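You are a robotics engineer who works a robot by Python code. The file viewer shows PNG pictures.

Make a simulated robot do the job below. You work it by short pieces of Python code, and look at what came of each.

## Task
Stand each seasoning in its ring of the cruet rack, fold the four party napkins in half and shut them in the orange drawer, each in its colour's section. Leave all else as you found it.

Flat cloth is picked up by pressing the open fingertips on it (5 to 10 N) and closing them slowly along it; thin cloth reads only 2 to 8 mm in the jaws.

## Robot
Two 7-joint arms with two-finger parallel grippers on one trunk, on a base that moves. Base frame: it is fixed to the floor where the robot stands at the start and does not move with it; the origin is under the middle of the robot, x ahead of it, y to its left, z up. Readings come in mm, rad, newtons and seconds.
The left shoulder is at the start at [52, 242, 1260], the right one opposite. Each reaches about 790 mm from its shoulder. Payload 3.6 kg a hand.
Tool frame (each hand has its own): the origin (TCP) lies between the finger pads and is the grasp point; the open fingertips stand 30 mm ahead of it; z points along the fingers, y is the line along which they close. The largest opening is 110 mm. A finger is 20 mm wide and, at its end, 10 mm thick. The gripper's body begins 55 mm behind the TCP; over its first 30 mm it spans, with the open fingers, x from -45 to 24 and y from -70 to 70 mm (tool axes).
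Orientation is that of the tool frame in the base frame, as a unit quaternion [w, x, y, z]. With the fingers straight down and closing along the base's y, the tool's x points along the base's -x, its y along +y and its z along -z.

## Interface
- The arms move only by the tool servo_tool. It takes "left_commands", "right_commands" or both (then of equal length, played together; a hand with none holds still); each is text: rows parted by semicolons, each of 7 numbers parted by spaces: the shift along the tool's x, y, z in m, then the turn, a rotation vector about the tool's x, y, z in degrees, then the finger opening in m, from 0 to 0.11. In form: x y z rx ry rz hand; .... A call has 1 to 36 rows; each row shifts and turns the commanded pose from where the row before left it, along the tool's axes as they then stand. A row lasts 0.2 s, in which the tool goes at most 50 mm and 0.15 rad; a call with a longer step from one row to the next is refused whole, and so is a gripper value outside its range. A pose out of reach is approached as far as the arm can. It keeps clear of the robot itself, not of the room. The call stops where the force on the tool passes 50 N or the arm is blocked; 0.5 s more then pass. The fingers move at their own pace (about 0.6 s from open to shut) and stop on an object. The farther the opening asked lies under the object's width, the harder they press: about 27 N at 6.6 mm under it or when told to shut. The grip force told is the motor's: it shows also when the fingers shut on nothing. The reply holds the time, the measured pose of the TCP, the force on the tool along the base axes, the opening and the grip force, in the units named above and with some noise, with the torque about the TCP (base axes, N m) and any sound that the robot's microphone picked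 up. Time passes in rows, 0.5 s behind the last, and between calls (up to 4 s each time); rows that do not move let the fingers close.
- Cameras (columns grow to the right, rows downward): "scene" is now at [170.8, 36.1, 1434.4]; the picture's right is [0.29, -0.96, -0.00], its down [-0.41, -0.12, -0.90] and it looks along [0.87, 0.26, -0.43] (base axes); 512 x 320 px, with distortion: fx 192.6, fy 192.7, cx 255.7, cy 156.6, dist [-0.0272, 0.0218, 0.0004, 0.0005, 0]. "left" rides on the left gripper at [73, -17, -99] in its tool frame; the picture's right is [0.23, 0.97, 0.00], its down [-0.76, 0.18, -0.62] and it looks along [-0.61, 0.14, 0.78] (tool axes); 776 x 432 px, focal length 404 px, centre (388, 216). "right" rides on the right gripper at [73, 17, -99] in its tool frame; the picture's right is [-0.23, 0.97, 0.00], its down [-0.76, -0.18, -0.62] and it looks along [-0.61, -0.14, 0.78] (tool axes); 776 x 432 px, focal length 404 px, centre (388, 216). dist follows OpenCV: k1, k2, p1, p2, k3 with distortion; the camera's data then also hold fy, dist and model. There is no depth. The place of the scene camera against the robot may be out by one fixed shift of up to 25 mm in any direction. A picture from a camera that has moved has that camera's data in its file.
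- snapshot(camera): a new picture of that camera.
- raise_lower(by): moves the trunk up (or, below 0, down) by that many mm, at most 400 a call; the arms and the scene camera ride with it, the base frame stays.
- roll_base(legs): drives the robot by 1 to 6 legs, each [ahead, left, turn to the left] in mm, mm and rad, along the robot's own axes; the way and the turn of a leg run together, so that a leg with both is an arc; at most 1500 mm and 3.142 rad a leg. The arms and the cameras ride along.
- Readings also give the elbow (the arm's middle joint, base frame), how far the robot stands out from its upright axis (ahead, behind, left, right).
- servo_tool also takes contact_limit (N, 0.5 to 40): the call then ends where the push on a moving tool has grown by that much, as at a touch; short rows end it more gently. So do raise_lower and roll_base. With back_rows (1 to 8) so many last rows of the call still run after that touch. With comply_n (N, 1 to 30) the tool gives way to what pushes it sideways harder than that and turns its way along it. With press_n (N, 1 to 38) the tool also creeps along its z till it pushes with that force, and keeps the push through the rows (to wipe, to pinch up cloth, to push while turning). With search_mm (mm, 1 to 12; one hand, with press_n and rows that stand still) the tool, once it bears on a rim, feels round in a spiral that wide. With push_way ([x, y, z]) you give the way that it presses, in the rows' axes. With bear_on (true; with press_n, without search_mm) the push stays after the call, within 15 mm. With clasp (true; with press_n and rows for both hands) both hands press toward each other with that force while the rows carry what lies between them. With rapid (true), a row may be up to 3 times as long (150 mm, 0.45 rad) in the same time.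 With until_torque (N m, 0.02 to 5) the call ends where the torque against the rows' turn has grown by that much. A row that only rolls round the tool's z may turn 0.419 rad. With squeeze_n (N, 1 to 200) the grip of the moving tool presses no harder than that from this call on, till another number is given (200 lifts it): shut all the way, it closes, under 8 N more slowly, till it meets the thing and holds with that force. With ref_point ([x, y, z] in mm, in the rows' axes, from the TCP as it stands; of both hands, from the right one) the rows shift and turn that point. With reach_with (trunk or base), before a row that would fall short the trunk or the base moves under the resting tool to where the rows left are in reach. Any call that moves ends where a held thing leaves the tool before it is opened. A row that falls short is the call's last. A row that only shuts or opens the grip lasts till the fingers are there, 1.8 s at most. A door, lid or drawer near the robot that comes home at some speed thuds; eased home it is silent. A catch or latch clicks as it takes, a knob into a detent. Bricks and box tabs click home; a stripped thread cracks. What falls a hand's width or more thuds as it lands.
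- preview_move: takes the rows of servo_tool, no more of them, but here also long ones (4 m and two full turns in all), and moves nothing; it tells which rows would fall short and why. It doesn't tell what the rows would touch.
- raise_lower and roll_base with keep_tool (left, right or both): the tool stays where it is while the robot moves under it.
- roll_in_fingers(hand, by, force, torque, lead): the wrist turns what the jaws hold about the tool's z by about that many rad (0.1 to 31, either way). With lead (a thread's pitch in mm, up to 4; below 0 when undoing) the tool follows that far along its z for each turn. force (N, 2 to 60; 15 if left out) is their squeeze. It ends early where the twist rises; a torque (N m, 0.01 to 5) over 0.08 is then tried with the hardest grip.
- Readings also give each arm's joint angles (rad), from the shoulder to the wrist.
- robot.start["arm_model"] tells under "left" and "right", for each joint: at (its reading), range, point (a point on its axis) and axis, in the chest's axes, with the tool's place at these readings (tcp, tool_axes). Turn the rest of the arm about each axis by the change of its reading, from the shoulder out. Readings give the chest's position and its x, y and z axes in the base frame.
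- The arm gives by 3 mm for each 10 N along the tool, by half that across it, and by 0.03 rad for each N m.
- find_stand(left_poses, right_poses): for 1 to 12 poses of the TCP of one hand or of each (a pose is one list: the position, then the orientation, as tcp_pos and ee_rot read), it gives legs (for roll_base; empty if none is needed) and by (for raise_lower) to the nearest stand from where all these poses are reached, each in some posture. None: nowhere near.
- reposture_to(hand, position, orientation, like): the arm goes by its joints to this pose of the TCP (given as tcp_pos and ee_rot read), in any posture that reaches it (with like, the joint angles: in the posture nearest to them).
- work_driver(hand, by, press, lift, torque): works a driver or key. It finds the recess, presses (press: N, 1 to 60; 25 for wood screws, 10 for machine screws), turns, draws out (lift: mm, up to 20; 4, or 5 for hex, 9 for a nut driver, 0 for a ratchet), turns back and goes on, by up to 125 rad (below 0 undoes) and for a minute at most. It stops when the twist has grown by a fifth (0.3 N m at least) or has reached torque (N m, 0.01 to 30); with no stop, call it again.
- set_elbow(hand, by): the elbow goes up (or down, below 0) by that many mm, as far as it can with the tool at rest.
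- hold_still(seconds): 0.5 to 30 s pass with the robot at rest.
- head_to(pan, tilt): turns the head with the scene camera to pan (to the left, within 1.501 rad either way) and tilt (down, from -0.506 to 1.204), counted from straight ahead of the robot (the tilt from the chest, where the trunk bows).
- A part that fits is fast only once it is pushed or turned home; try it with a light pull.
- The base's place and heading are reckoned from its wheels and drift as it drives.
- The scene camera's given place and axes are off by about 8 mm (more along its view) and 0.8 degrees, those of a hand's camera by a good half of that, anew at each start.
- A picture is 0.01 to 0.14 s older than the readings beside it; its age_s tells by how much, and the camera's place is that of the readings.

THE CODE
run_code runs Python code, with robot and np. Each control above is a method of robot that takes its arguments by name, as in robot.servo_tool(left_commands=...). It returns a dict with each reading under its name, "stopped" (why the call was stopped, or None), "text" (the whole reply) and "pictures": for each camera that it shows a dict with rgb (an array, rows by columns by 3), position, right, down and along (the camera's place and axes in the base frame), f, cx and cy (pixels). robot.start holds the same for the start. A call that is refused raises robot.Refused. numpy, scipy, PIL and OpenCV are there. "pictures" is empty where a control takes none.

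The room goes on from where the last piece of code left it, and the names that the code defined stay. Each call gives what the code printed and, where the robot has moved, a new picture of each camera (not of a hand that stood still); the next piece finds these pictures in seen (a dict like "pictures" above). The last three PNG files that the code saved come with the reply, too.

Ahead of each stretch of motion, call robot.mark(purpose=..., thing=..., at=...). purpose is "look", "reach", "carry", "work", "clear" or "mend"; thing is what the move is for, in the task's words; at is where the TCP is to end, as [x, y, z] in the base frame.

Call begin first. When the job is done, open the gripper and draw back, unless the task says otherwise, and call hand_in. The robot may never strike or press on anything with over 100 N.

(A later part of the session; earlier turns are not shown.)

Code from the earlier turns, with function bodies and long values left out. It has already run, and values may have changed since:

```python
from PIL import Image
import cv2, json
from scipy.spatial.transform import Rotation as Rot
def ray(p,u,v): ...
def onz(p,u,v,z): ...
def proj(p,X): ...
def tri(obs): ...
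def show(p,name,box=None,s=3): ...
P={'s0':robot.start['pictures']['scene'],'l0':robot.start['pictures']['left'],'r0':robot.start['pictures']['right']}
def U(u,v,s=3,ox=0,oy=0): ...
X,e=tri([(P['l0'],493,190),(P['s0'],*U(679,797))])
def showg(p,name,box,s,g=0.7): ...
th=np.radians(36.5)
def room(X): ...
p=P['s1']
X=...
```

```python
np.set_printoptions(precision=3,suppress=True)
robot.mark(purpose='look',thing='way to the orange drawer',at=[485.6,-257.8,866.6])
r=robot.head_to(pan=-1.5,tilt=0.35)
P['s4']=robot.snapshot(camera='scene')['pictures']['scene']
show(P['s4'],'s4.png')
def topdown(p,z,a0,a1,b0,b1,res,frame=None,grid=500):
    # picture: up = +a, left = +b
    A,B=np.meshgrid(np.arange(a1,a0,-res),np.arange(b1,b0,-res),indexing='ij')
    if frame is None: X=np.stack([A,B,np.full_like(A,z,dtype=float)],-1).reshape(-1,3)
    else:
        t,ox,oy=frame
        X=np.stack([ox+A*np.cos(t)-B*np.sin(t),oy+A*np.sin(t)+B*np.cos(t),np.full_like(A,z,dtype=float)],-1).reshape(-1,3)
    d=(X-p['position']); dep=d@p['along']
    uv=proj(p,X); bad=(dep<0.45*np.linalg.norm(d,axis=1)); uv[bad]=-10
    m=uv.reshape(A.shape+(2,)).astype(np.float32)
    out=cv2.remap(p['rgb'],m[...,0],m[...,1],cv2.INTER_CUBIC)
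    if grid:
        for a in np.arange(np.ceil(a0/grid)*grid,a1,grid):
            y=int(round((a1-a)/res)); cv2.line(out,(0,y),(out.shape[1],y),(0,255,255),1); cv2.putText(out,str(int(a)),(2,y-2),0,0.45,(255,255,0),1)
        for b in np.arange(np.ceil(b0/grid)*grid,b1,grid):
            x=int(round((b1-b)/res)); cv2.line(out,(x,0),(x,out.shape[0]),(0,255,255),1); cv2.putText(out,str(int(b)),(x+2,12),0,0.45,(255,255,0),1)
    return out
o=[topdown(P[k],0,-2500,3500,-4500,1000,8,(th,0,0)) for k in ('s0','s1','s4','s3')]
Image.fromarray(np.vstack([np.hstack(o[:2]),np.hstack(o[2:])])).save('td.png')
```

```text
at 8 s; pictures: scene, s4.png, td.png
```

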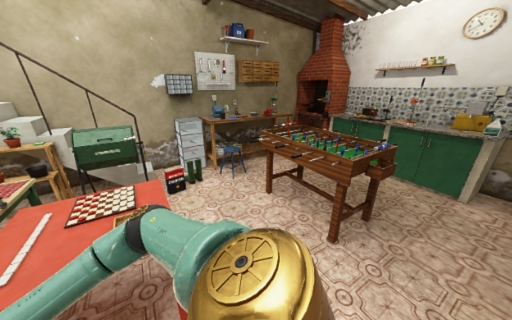

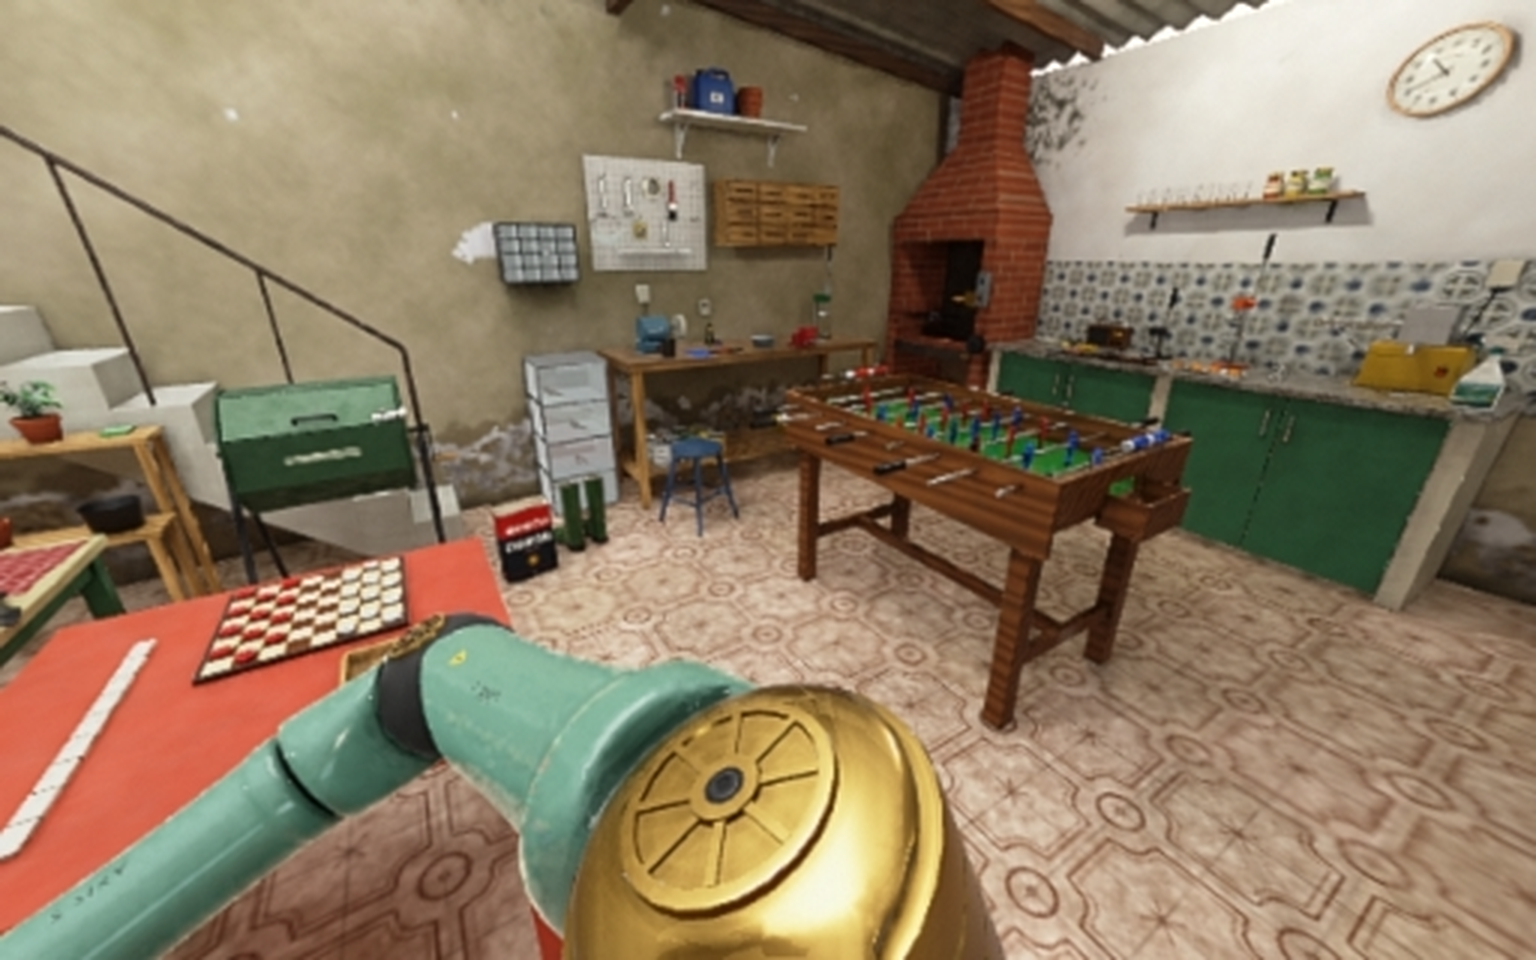

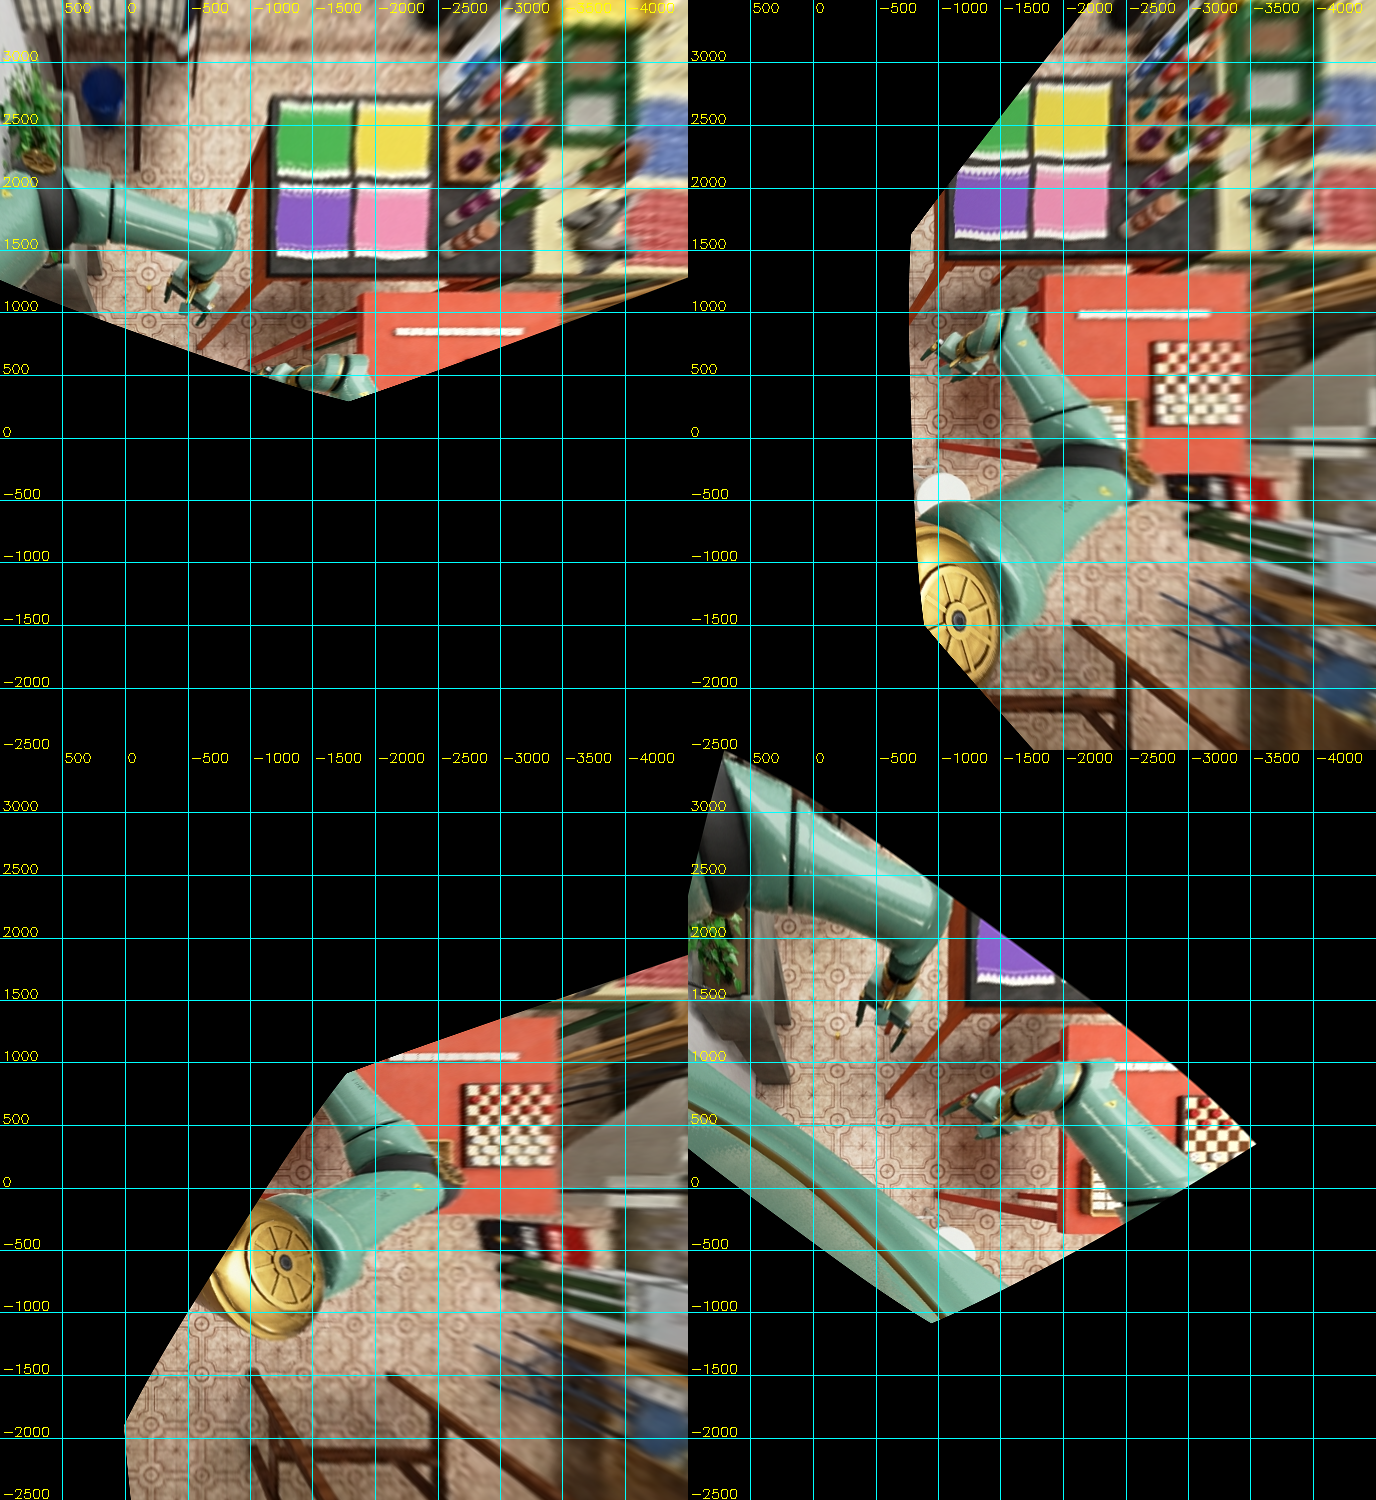

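```python
def crop(p,box,s,g=0.8,grid=10):
    a=(255*(p['rgb']/255.)**g).astype(np.uint8)
    x0,y0,x1,y1=box
    im=np.array(Image.fromarray(a).crop(box).resize((int((x1-x0)*s),int((y1-y0)*s)),Image.BICUBIC))
    if grid:
        for x in range(int(np.ceil(x0/grid)*grid),x1,grid):
            X=int((x-x0+0.5)*s); cv2.line(im,(X,0),(X,8),(0,255,255),1); cv2.putText(im,str(x),(X-10,20),0,0.4,(0,255,255),1)
        for y in range(int(np.ceil(y0/grid)*grid),y1,grid):
            Y=int((y-y0+0.5)*s); cv2.line(im,(0,Y),(8,Y),(0,255,255),1); cv2.putText(im,str(y),(10,Y+4),0,0.4,(0,255,255),1)
    return im
Image.fromarray(crop(P['s1'],(150,70,330,180),8)).save('a.png')
Image.fromarray(crop(P['s4'],(0,100,210,215),7)).save('b.png')
Image.fromarray(crop(P['s0'],(400,80,512,200),8)).save('c.png')
for k in ('s0','s1','s4'): print(P[k]['position'],room(P[k]['position']))
print(robot.find_stand(right_poses=[[[1055,545,20],[0,0,1,0]]]) if False else '')
```

```text
[ 170.8   36.1 1434.4] [ 158.772  -72.576 1434.4  ]
[ 128.8  -97.2 1433. ] [  45.72  -154.748 1433.   ]
[  61.1 -126.2 1445.7] [ -25.951 -137.79  1445.7  ]
at 8 s; pictures: a.png, b.png, c.png
```

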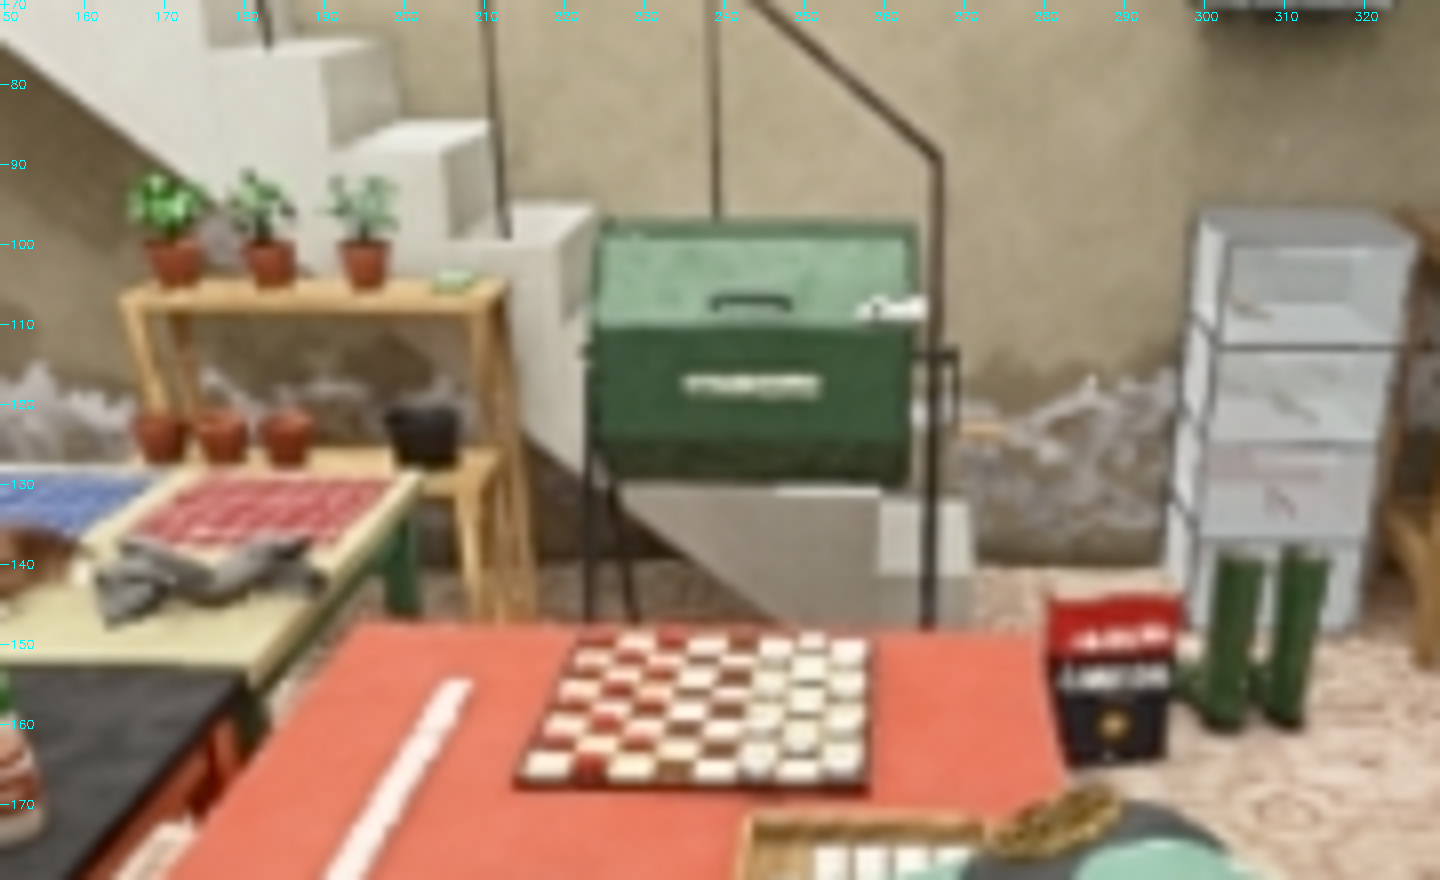

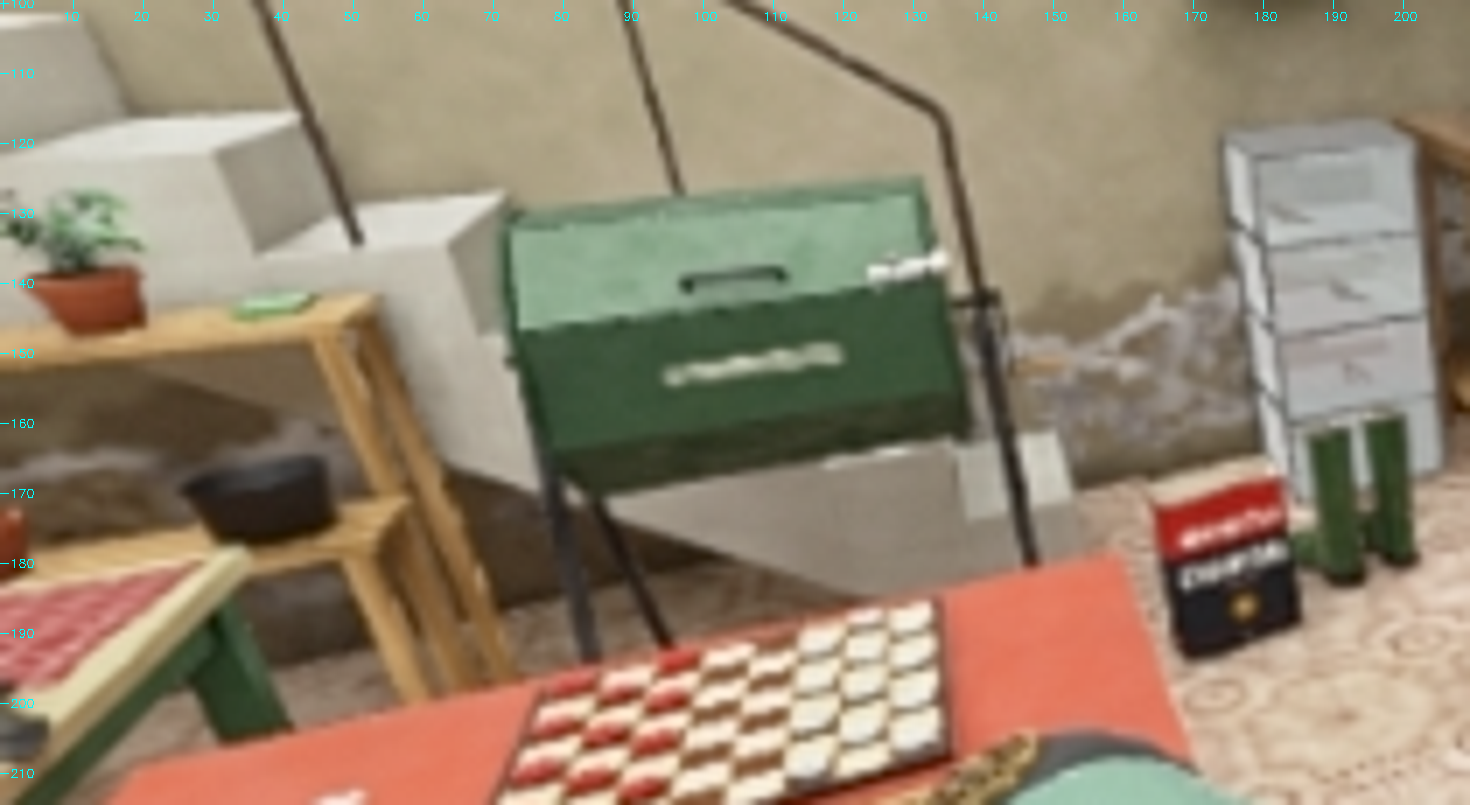

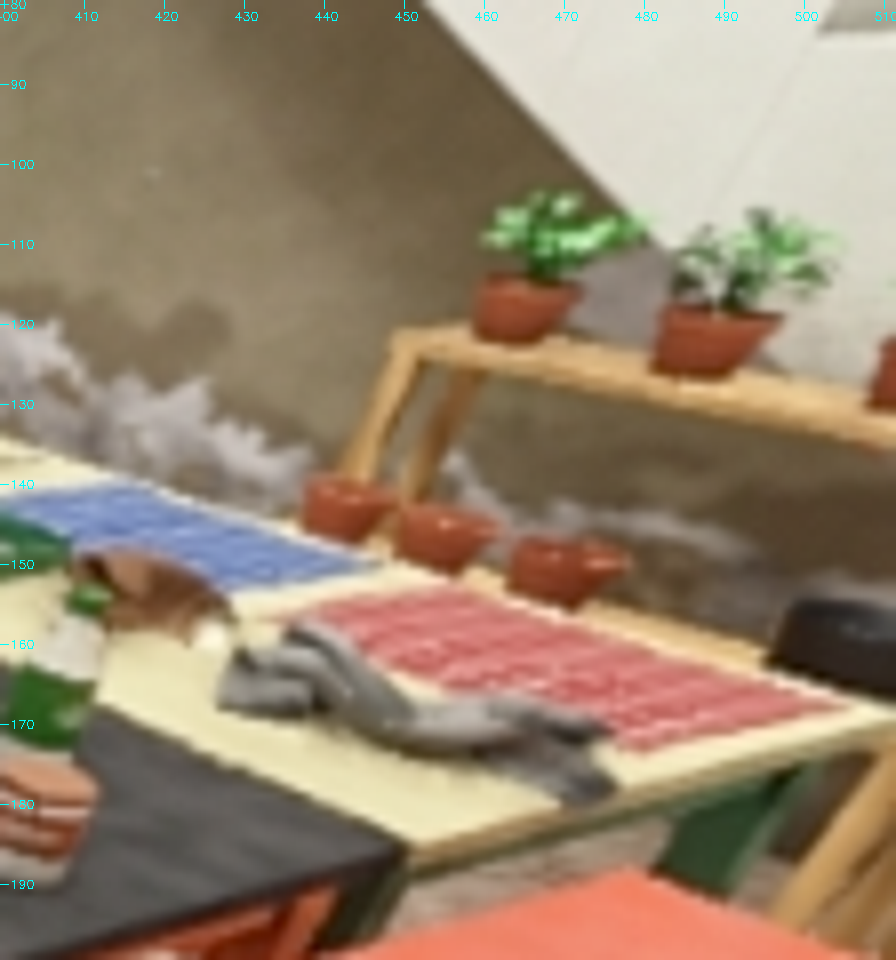

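```python
np.set_printoptions(precision=1,suppress=True)
def onb(p,u,v,b):
    o,d=ray(p,u,v); o=room(o); d=room(d); return o+d*(b-o[1])/d[1]
def ona(p,u,v,a):
    o,d=ray(p,u,v); o=room(o); d=room(d); return o+d*(a-o[0])/d[0]
p=P['s1']
print(room(onz(p,283,140.3,0)), room(onz(P['s4'],158,178.5,0)),room(onz(P['s4'],80,183.5,0)))
for near,far in [((205.3,88.7),(210.7,84.3)),((219.5,100),(223.7,94.8)),((190,76.5),(197.5,74.5))]:
    F=onb(p,*far,-3930); print(F, room(onz(p,*near,F[2])), ona(p,*near,F[0]))
print(tri([(P['s0'],466,118),(P['s1'],171,102.5)]), tri([(P['s0'],489,122),(P['s1'],183,102.5)]))
print(room(tri([(P['s0'],466,118),(P['s1'],171,102.5)])[0]))
print(room(tri([(P['s0'],443,142),(P['s1'],169.5,124)])[0]))
print('yt corner',room(tri([(P['s0'],513,167.5),(P['s1'],202,128.5)])[0]))
print(room(tri([(P['s4'],104,138.5),(P['s1'],243.5,107)])[0]))
X=[1055,545,25]
for q in ([0,0,1,0],):
    print(robot.find_stand(left_poses=[X+q]))
```

```text
[ -399.5 -3906.4     0. ] [ -189.4 -3460.      0. ] [  887.2 -3931.3     0. ]
[ 1007.5 -3930.   1088.8] [  919.3 -3230.4  1088.8] [ 1007.5 -3540.9  1054.1]
[  776.4 -3930.    900.2] [  738.7 -3349.5   900.2] [  776.4 -3523.5   871.1]
[ 1235.  -3930.   1258.6] [ 1163.1 -3317.7  1258.6] [ 1235.  -3521.4  1247.4]
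(array([ 2775.4, -1519.1,   937.7]), [6.3, 6.3]) (array([ 2701.1, -1660. ,   923.6]), [8.4, 8.4])
[ 1327.4 -2872.1   937.7]
[ 1512.1 -3077.2   569.1]
yt corner [  676.9 -2095.    810.1]
[  297.5 -2801.4   902. ]
{'stopped': None, 'text': 'legs: None\nby: None', 'legs': None, 'by': None, 'pictures': {}}
at 8 s; pictures: scene
```

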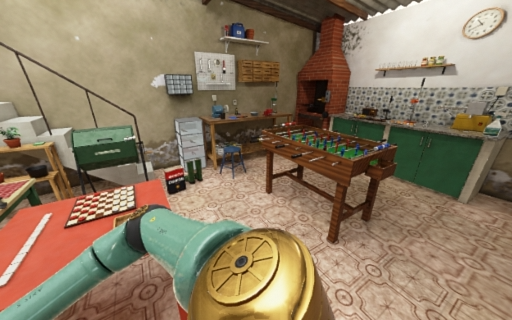

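```python
from scipy.spatial.transform import Slerp
S=dict(robot.start)
def upd(r):
    for k,v in r.items():
        if k not in('pictures',): S[k]=v
    return r
def q2R(q): return Rot.from_quat([q[1],q[2],q[3],q[0]])
def R2q(R):
    q=R.as_quat(); return [float(q[3]),float(q[0]),float(q[1]),float(q[2])]
R0=Rot.from_matrix(np.diag([-1.,1,-1]))
def Rz(d): return Rot.from_euler('z',d,degrees=True)
def Ry(d): return Rot.from_euler('y',d,degrees=True)
def Rx(d): return Rot.from_euler('x',d,degrees=True)
def pose(h): return np.array(S[h+'_tcp_pos'],float), q2R(S[h+'_ee_rot'])
G={'left':110.,'right':110.}
def brief(r,hs=('left','right')):
    print('t',r.get('time_s'),'stopped:',r.get('stopped'),'base',r.get('robot x, y, heading'),'out',r.get('stands out'))
    for h in hs:
        if h+'_tcp_pos' in r:
            print(' ',h,r[h+'_tcp_pos'],r[h+'_ee_rot'],'F',r[h+'_contact_force'],'w',r[h+'_grip_width'],'gf',r[h+'_grip_force'],'\n    q',r[h+'_joint angles'],'elb',r[h+'_elbow'])
    known=set(robot.start.keys())
    for l in r['text'].split('\n'):
        if l.split(':')[0] not in known: print('  >>',l)
def rows_from(poses,start):
    p,R=start; out=[]
    for (p2,R2,g) in poses:
        d=R.inv().apply(np.array(p2)-p)/1000; rv=np.degrees((R.inv()*R2).as_rotvec())
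        out.append(' '.join('%.5f'%x for x in d)+' '+' '.join('%.3f'%x for x in rv)+' %.4f'%(min(max(g,0),110)/1000))
        p,R=np.array(p2,float),R2
    return out
r=upd(robot.hold_still(seconds=0.5)) if False else None
p,R=pose('left')
robot.mark(purpose='look',thing='own base and the block on the floor',at=list(p))
for sgn in (1,-1):
    print(sgn,robot.preview_move(left_commands=';'.join(['0 0 0 0 0 %.2f 0.11'%(sgn*22.5)]*8))['text'])
p=P['s2']
A=onb(p,*U(545,240),466); print('cab wall corner',A, 'front',ona(p,*U(637,245),A[0]))
A=onb(p,*U(527,331),466); print('tap',A, ona(p,*U(615,322),A[0]))
p=P['s3']
for n,c in [('pl1',(503,508)),('pl2',(428,372)),('yel',(567,326)),('leg',(779,375)),('leg2',(671,254))]:
    print(n,room(onz(p,*U(*c),0)))
A=room(onz(p,*U(503,508),0)); print('planter top corner',ona(p,*U(318,365),A[0]))
```

```text
1 every row is in reach
-1 left hand would fall short: row 6, 7, 8 (row 6: joint 3, 7 at its end (1 is at the shoulder); short by 2.0 mm and 0.401 rad; another posture of the arm reaches the last pose; with reach_with the robot looks for a place from which the rows are in reach)
cab wall corner [ 803.3  466.  1205.4] front [ 803.3  339.2 1208.1]
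tap [ 726.6  466.  1116.2] [ 726.6  340.6 1141.2]
pl1 [830.  201.3   0. ]
pl2 [1301.8  189.     0. ]
yel [1205.2 -189.1    0. ]
leg [ 724.7 -572.     0. ]
leg2 [1244.4 -561.8    0. ]
planter top corner [830.  186.2 649.7]
at 8 s; pictures: scene
```

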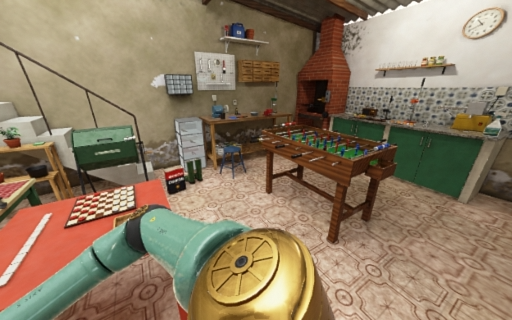

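```python
r=upd(robot.servo_tool(left_commands=';'.join(['0 0 0 0 0 22.5 0.11']*8)))
brief(r)
P['l1']=r['pictures']['left']
show(P['l1'],'a.png',None,2)
print({k:v for k,v in P['l1'].items() if k!='rgb'})
```

```text
t 9.7 stopped: None base [0.7, 2.6, -0.0] out [621.0, 315.0, 381.0, 501.0]
  left [521.0, 100.6, 892.4] [-0.002, 1.0, -0.002, 0.002] F [0.2, -0.6, -0.2] w 110.0 gf 0.1 
    q [1.216, 0.314, -1.435, 1.253, 1.696, -1.724, -1.681] elb [328.4, 310.6, 1134.8]
  right [485.3, -258.0, 866.9] [0.0, 0.0, 1.0, 0.0] F [0.2, 0.5, -0.3] w 109.9 gf 0.0 
    q [1.288, 0.745, -1.674, 1.499, -2.241, 1.426, -2.733] elb [281.7, -432.8, 1166.8]
  >> left joints allow a turn about the tool's z of: [1.222, -4.712]
Traceback (most recent call last):
  File "code11", line 4, in <module>
    P['l1']=r['pictures']['left']
            ~~~~~~~~~~~~~^^^^^^^^
KeyError: 'left'
at 10 s; pictures: scene, left
```

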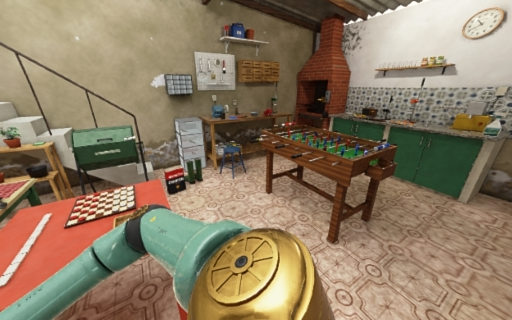

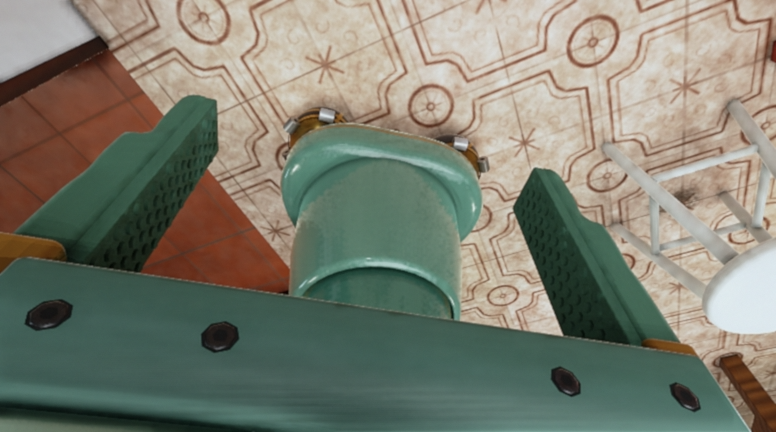

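```python
P['l1']=seen['left']
p=P['l1']
Image.fromarray(crop(p,(260,80,510,240),6,grid=20)).save('a.png')
for n,c,z in [('wl out',(284,125),50),('wr out',(489,165),50),('wl in',(335,112),50),('wr in',(455,140),50),('bodyL',(281,185),170),('bodyR',(482,200),170),('front',(385,127),100),('front',(385,127),50)]:
    print(n,onz(p,*c,z))
Image.fromarray(topdown(p,0,-700,700,-800,800,2,None,100)).save('b.png')
```

```text
wl out [ 94.4 272.   50. ]
wr out [ 101.3 -273.9   50. ]
wl in [157.7 151.9  50. ]
wr in [ 151.6 -160.7   50. ]
bodyL [ -3.6 248.2 170. ]
bodyR [  64.7 -245.3  170. ]
front [170.1  28.  100. ]
front [146.4  23.1  50. ]
at 10 s; pictures: a.png, b.png
```

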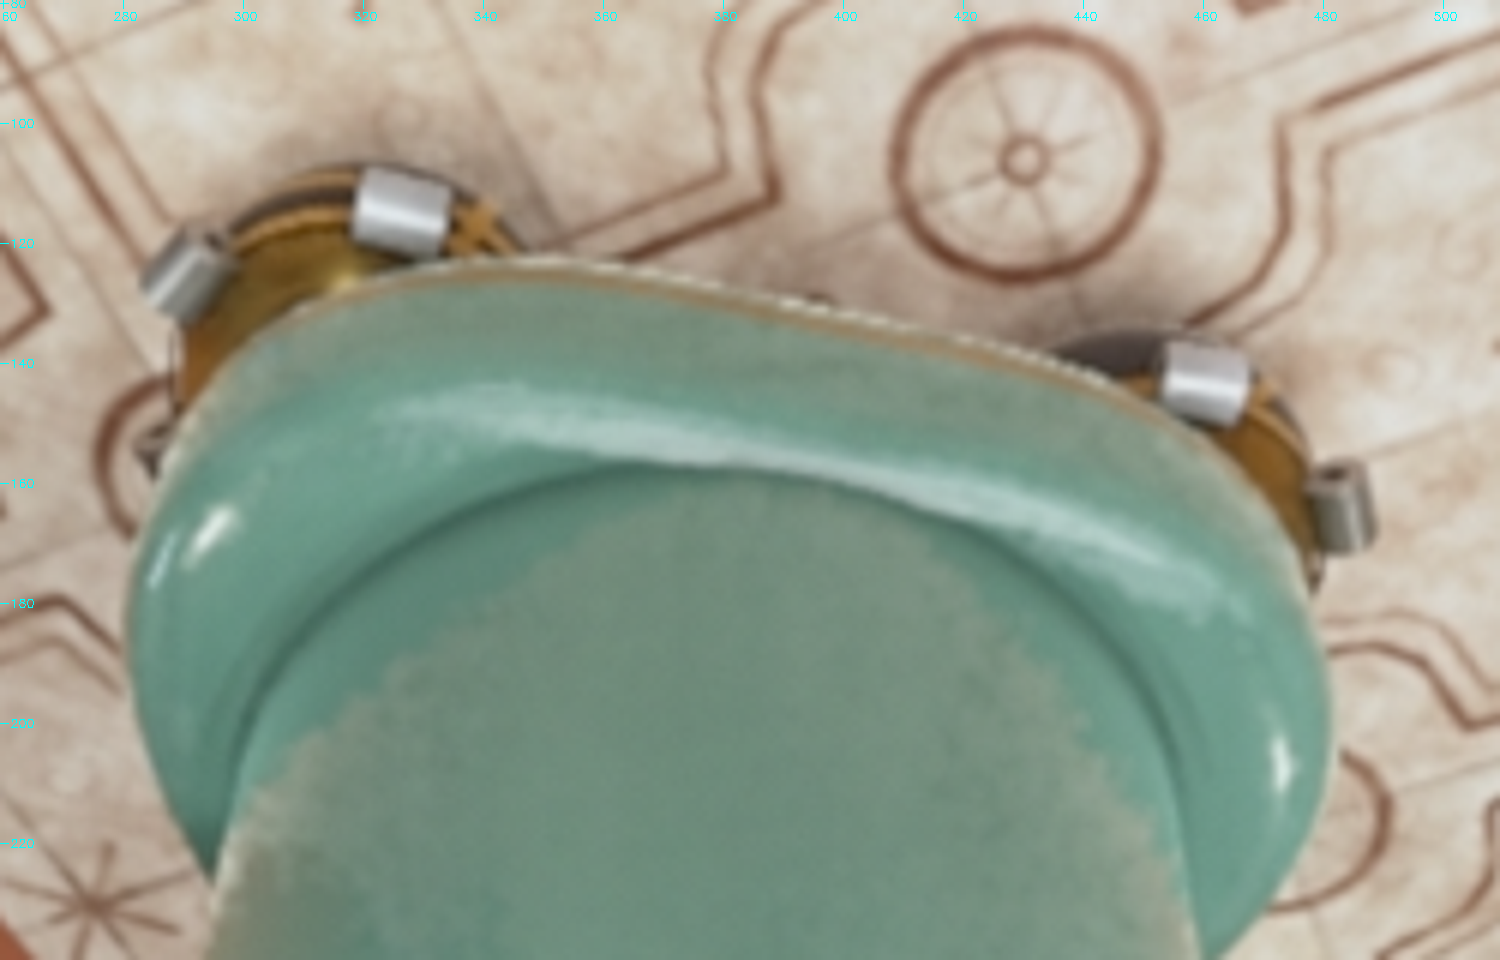

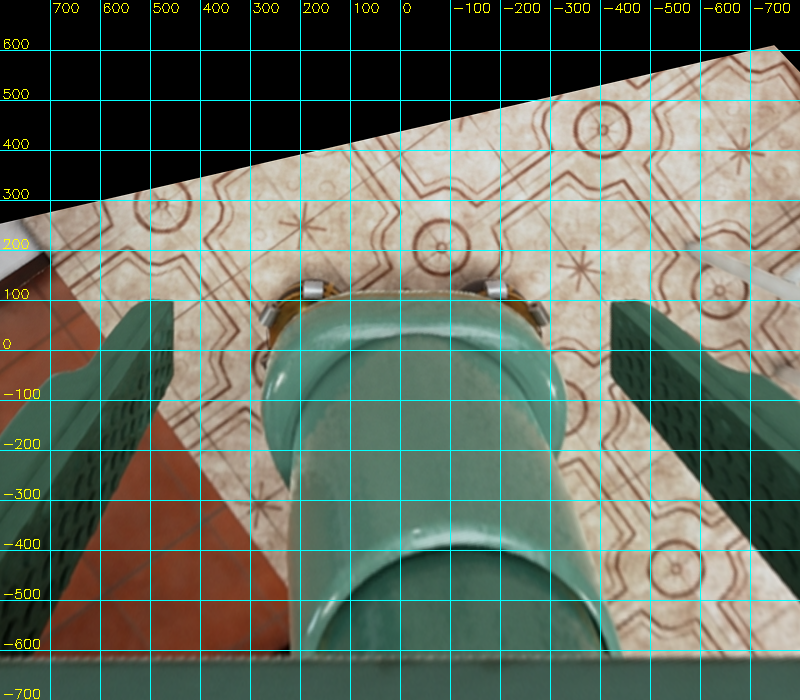

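```python
def unroom(a,b): return np.array([a*np.cos(th)-b*np.sin(th),a*np.sin(th)+b*np.cos(th)])
def legs_to(targets,start=None):
    x,y,h=start if start is not None else S['robot x, y, heading']; L=[]
    for (x2,y2,h2) in targets:
        c,s=np.cos(h),np.sin(h); dx=c*(x2-x)+s*(y2-y); dy=-s*(x2-x)+c*(y2-y); t=h2-h
        if abs(t)>1e-4:
            V=np.array([[np.sin(t),-(1-np.cos(t))],[1-np.cos(t),np.sin(t)]])/t
            dx,dy=np.linalg.solve(V,[dx,dy])
        L.append([round(float(dx),1),round(float(dy),1),round(float(t),4)]); x,y,h=x2,y2,h2
    return L
def base_room():
    x,y,h=S['robot x, y, heading']; r_=room([x,y,0]); return r_[0],r_[1],np.degrees(h-th)
robot.mark(purpose='reach',thing='seasonings and orange drawer at the table\'s front',at=[*map(float,unroom(850+521,-190+100)),892])
L=legs_to([(*unroom(380,-185),th)]); print(L)
t0=S['time_s']
r=upd(robot.roll_base(legs=L)); brief(r,()); print(base_room())
r=upd(robot.head_to(pan=-0.35,tilt=0.75))
P['s5']=robot.snapshot(camera='scene')['pictures']['scene']; P['l2']=robot.snapshot(camera='left')['pictures']['left']
show(P['s5'],'a.png')
Image.fromarray(np.hstack([topdown(P[k],0,-200,2600,-1400,700,3,(th,0,0),200) for k in('s5','l2')])).save('b.png')
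```

```text
[[424.5, -60.0, 0.637]]
t 15.3 stopped: None base [414.2, 71.4, 0.619] out [622.0, 319.0, 382.0, 501.0]
(np.float64(375.4278586416971), np.float64(-188.98021842433621), np.float64(-1.033912481402043))
at 17 s; pictures: scene, right, left, a.png, b.png
```

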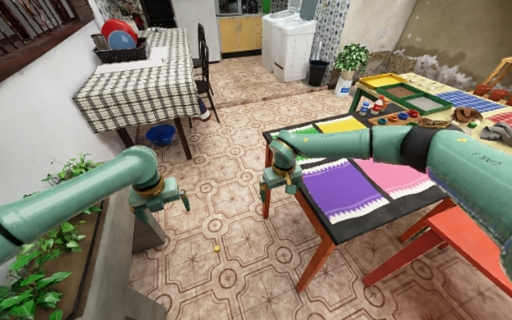

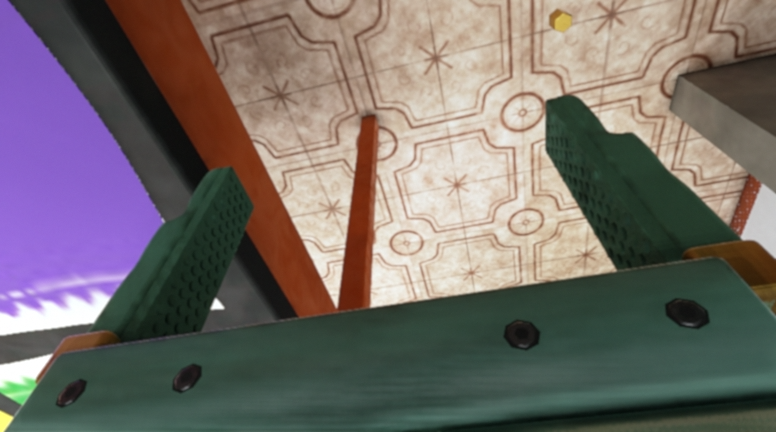

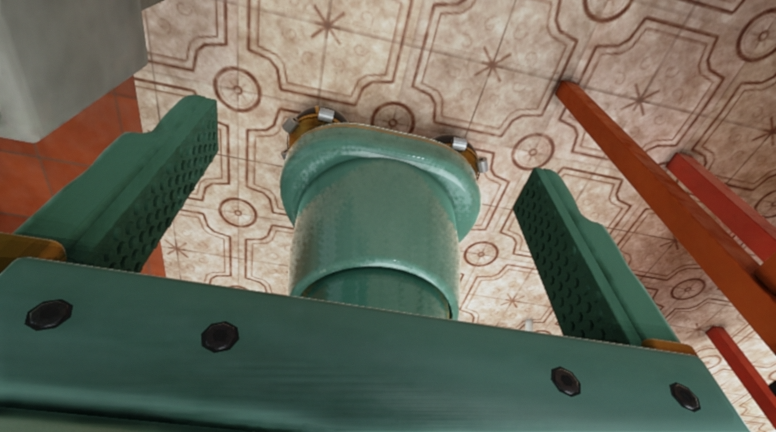

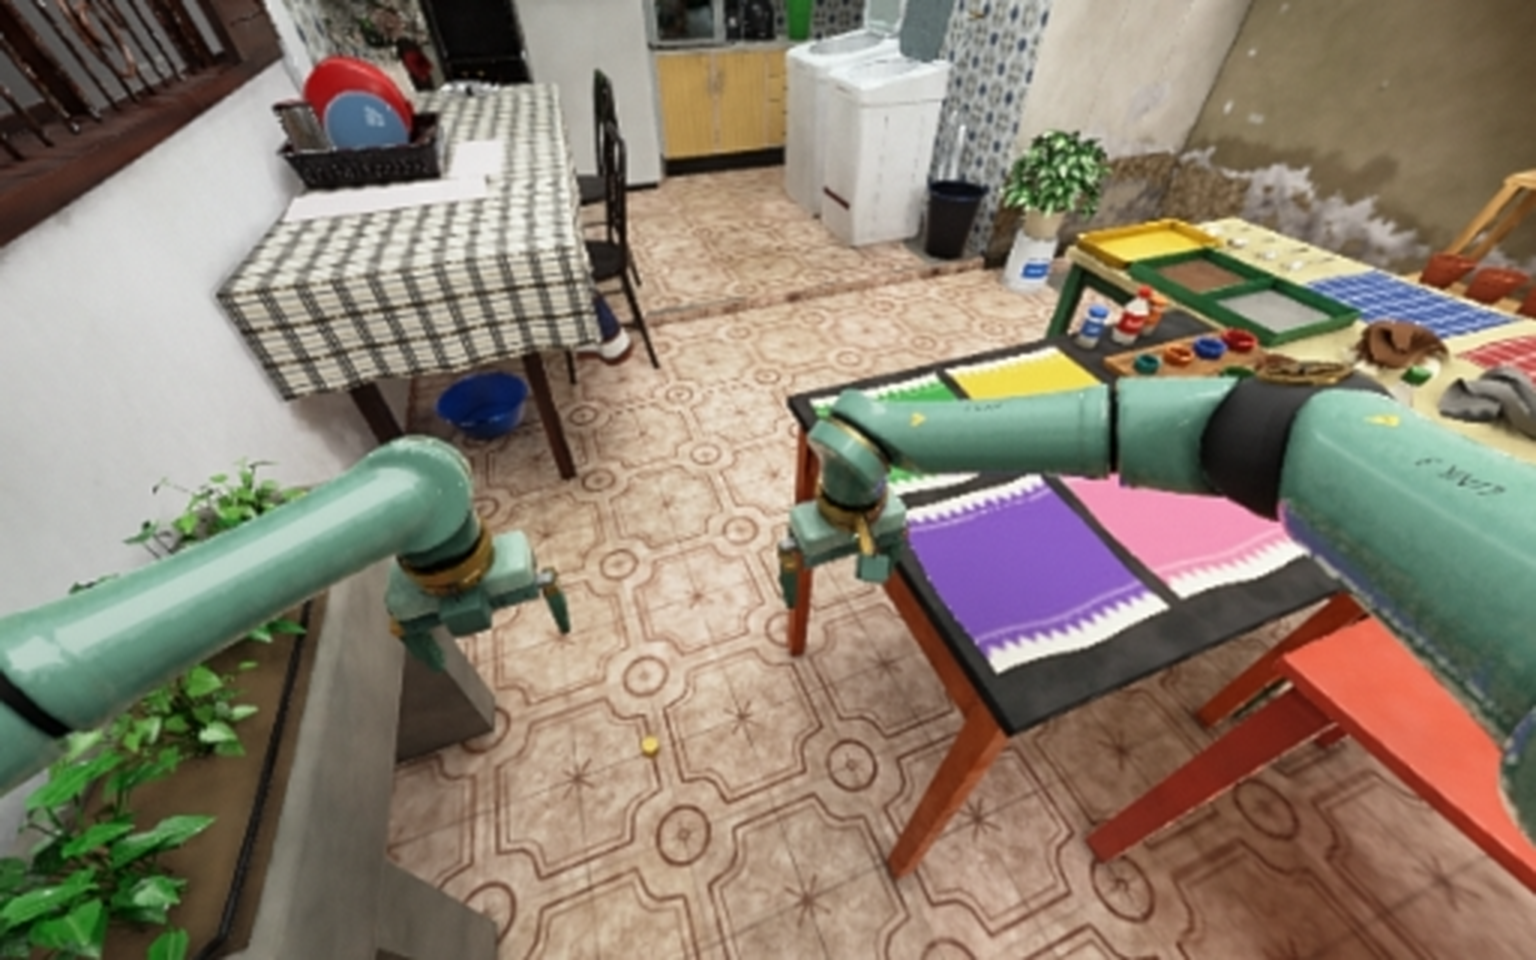

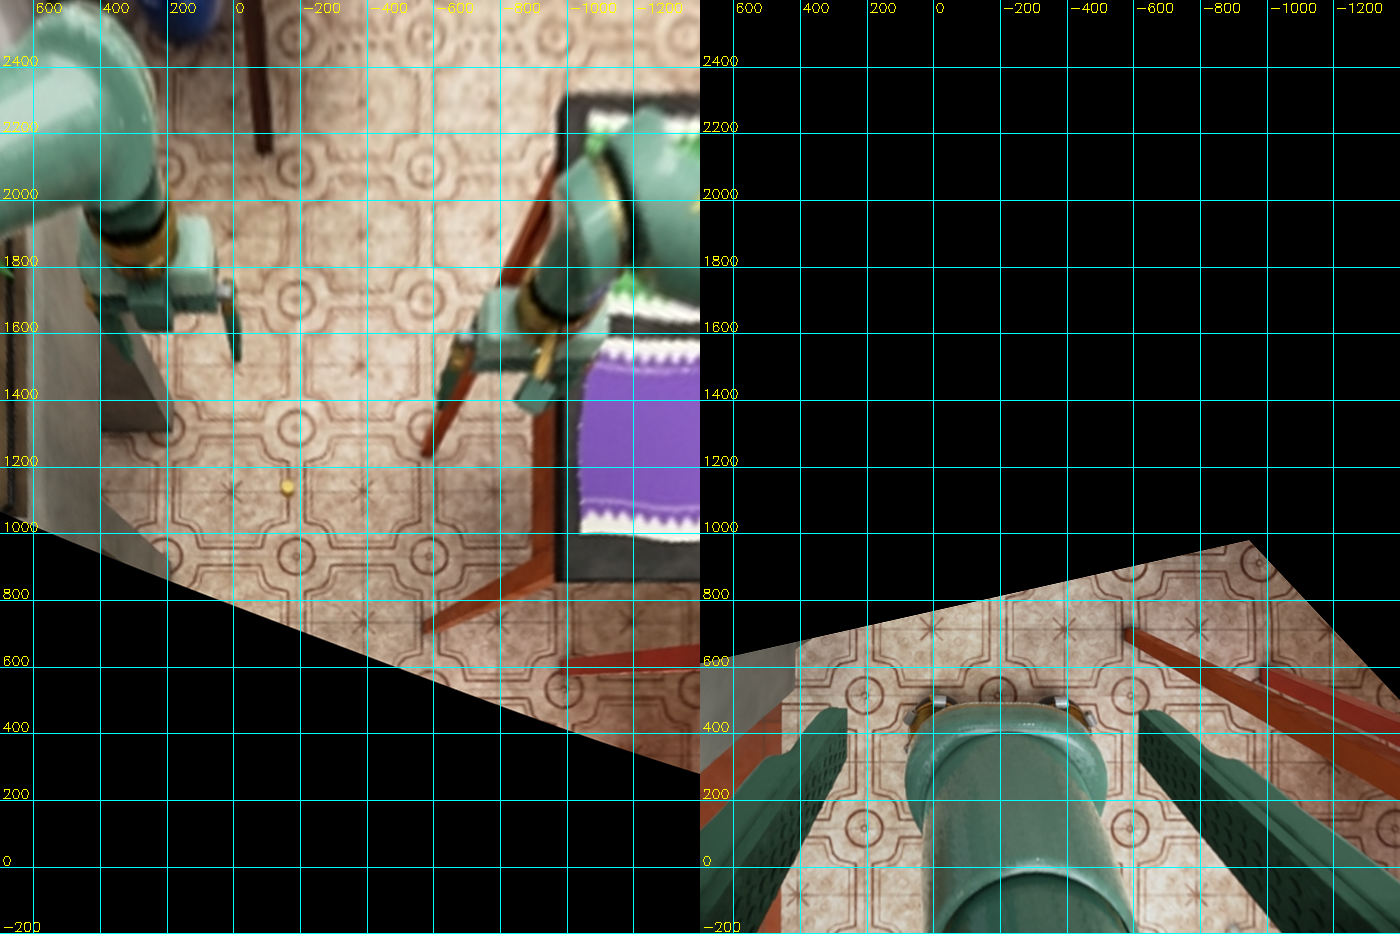

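```python
P['r2']=seen['right']
o=[topdown(P[k],0,900,1500,-450,50,1.25,(th,0,0),100) for k in('s0','s2','s3','l0','s5','r2')]
Image.fromarray(np.vstack([np.hstack(o[:3]),np.hstack(o[3:])])).save('a.png')
Image.fromarray(crop(P['r2'],(500,0,640,60),10,grid=10)).save('b.png')
```

```text
at 17 s; pictures: a.png, b.png
```

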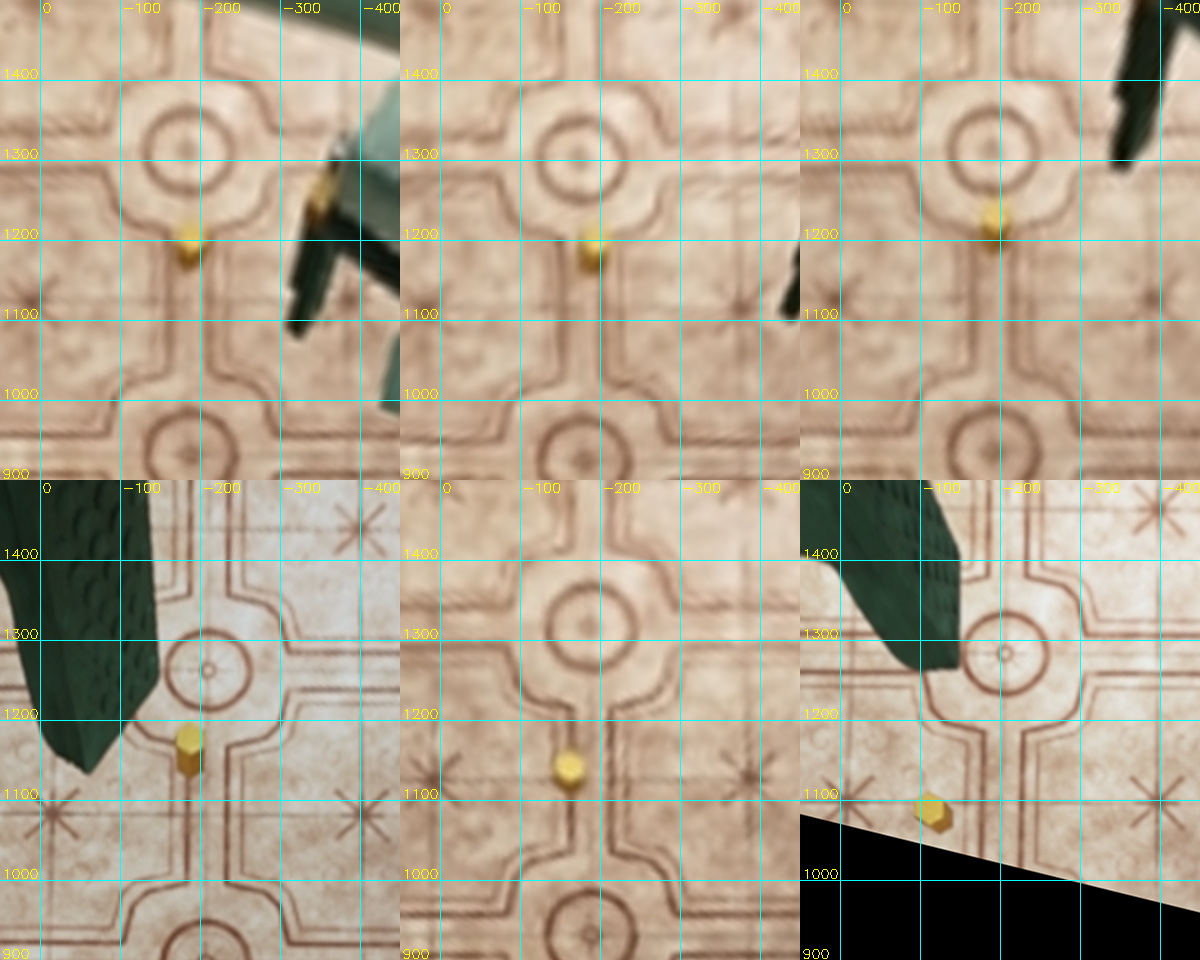

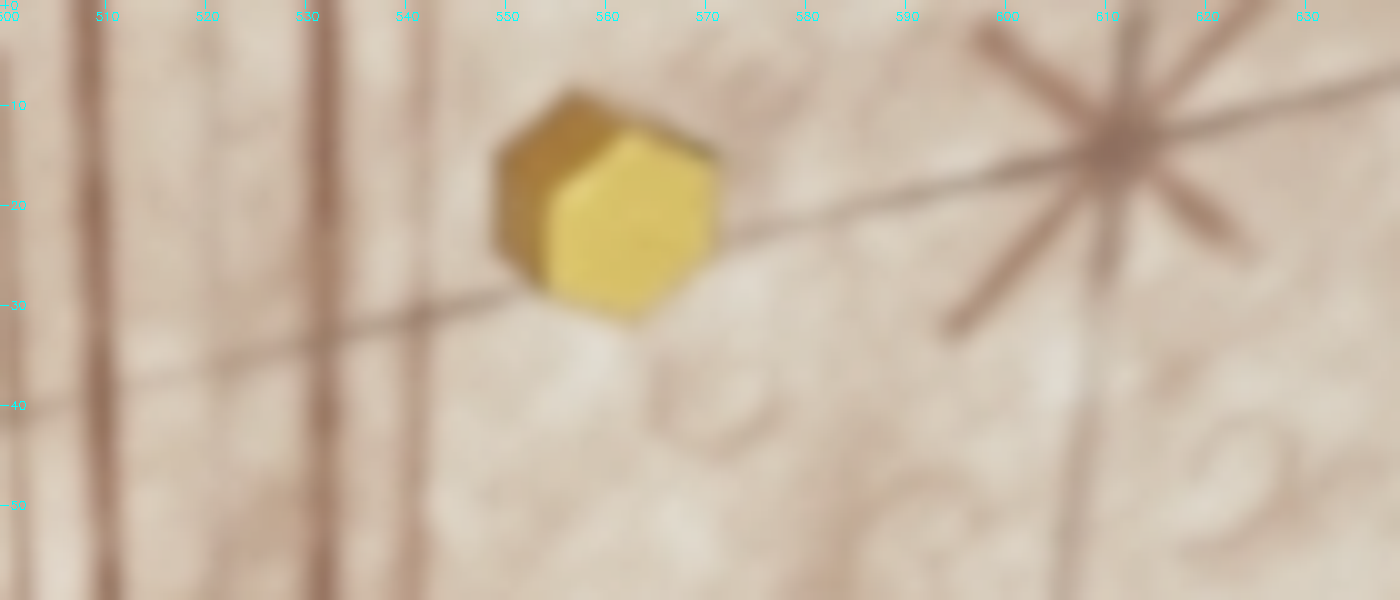

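```python
t0=robot.snapshot(camera='left')
print(t0.keys(), t0.get('time_s'))
L=legs_to([(*unroom(770,-190),th)]); print(L)
r=upd(robot.roll_base(legs=L)); brief(r,()); print(base_room())
P['l3']=robot.snapshot(camera='left')['pictures']['left']
Image.fromarray(topdown(P['l3'],0,400,1400,-800,400,1.25,(th,0,0),100)).save('b.png')
```

```text
dict_keys(['stopped', 'text', 'taken', 'pictures']) None
[[394.8, 2.5, 0.018]]
t 26.9 stopped: stopped in leg 1: the robot was blocked (the scanner: something stands in the base's way); the commanded pose is now the measured one base [718.1, 295.0, 0.643] out [622.0, 292.0, 404.0, 525.0]
  >> stops so far: 1
  >> stopped in leg 1: the robot was blocked (the scanner: something stands in the base's way); the commanded pose is now the measured one
(np.float64(752.7223337008694), np.float64(-190.00446928405904), np.float64(0.34118622691193395))
at 27 s; pictures: scene, right, left, b.png
```

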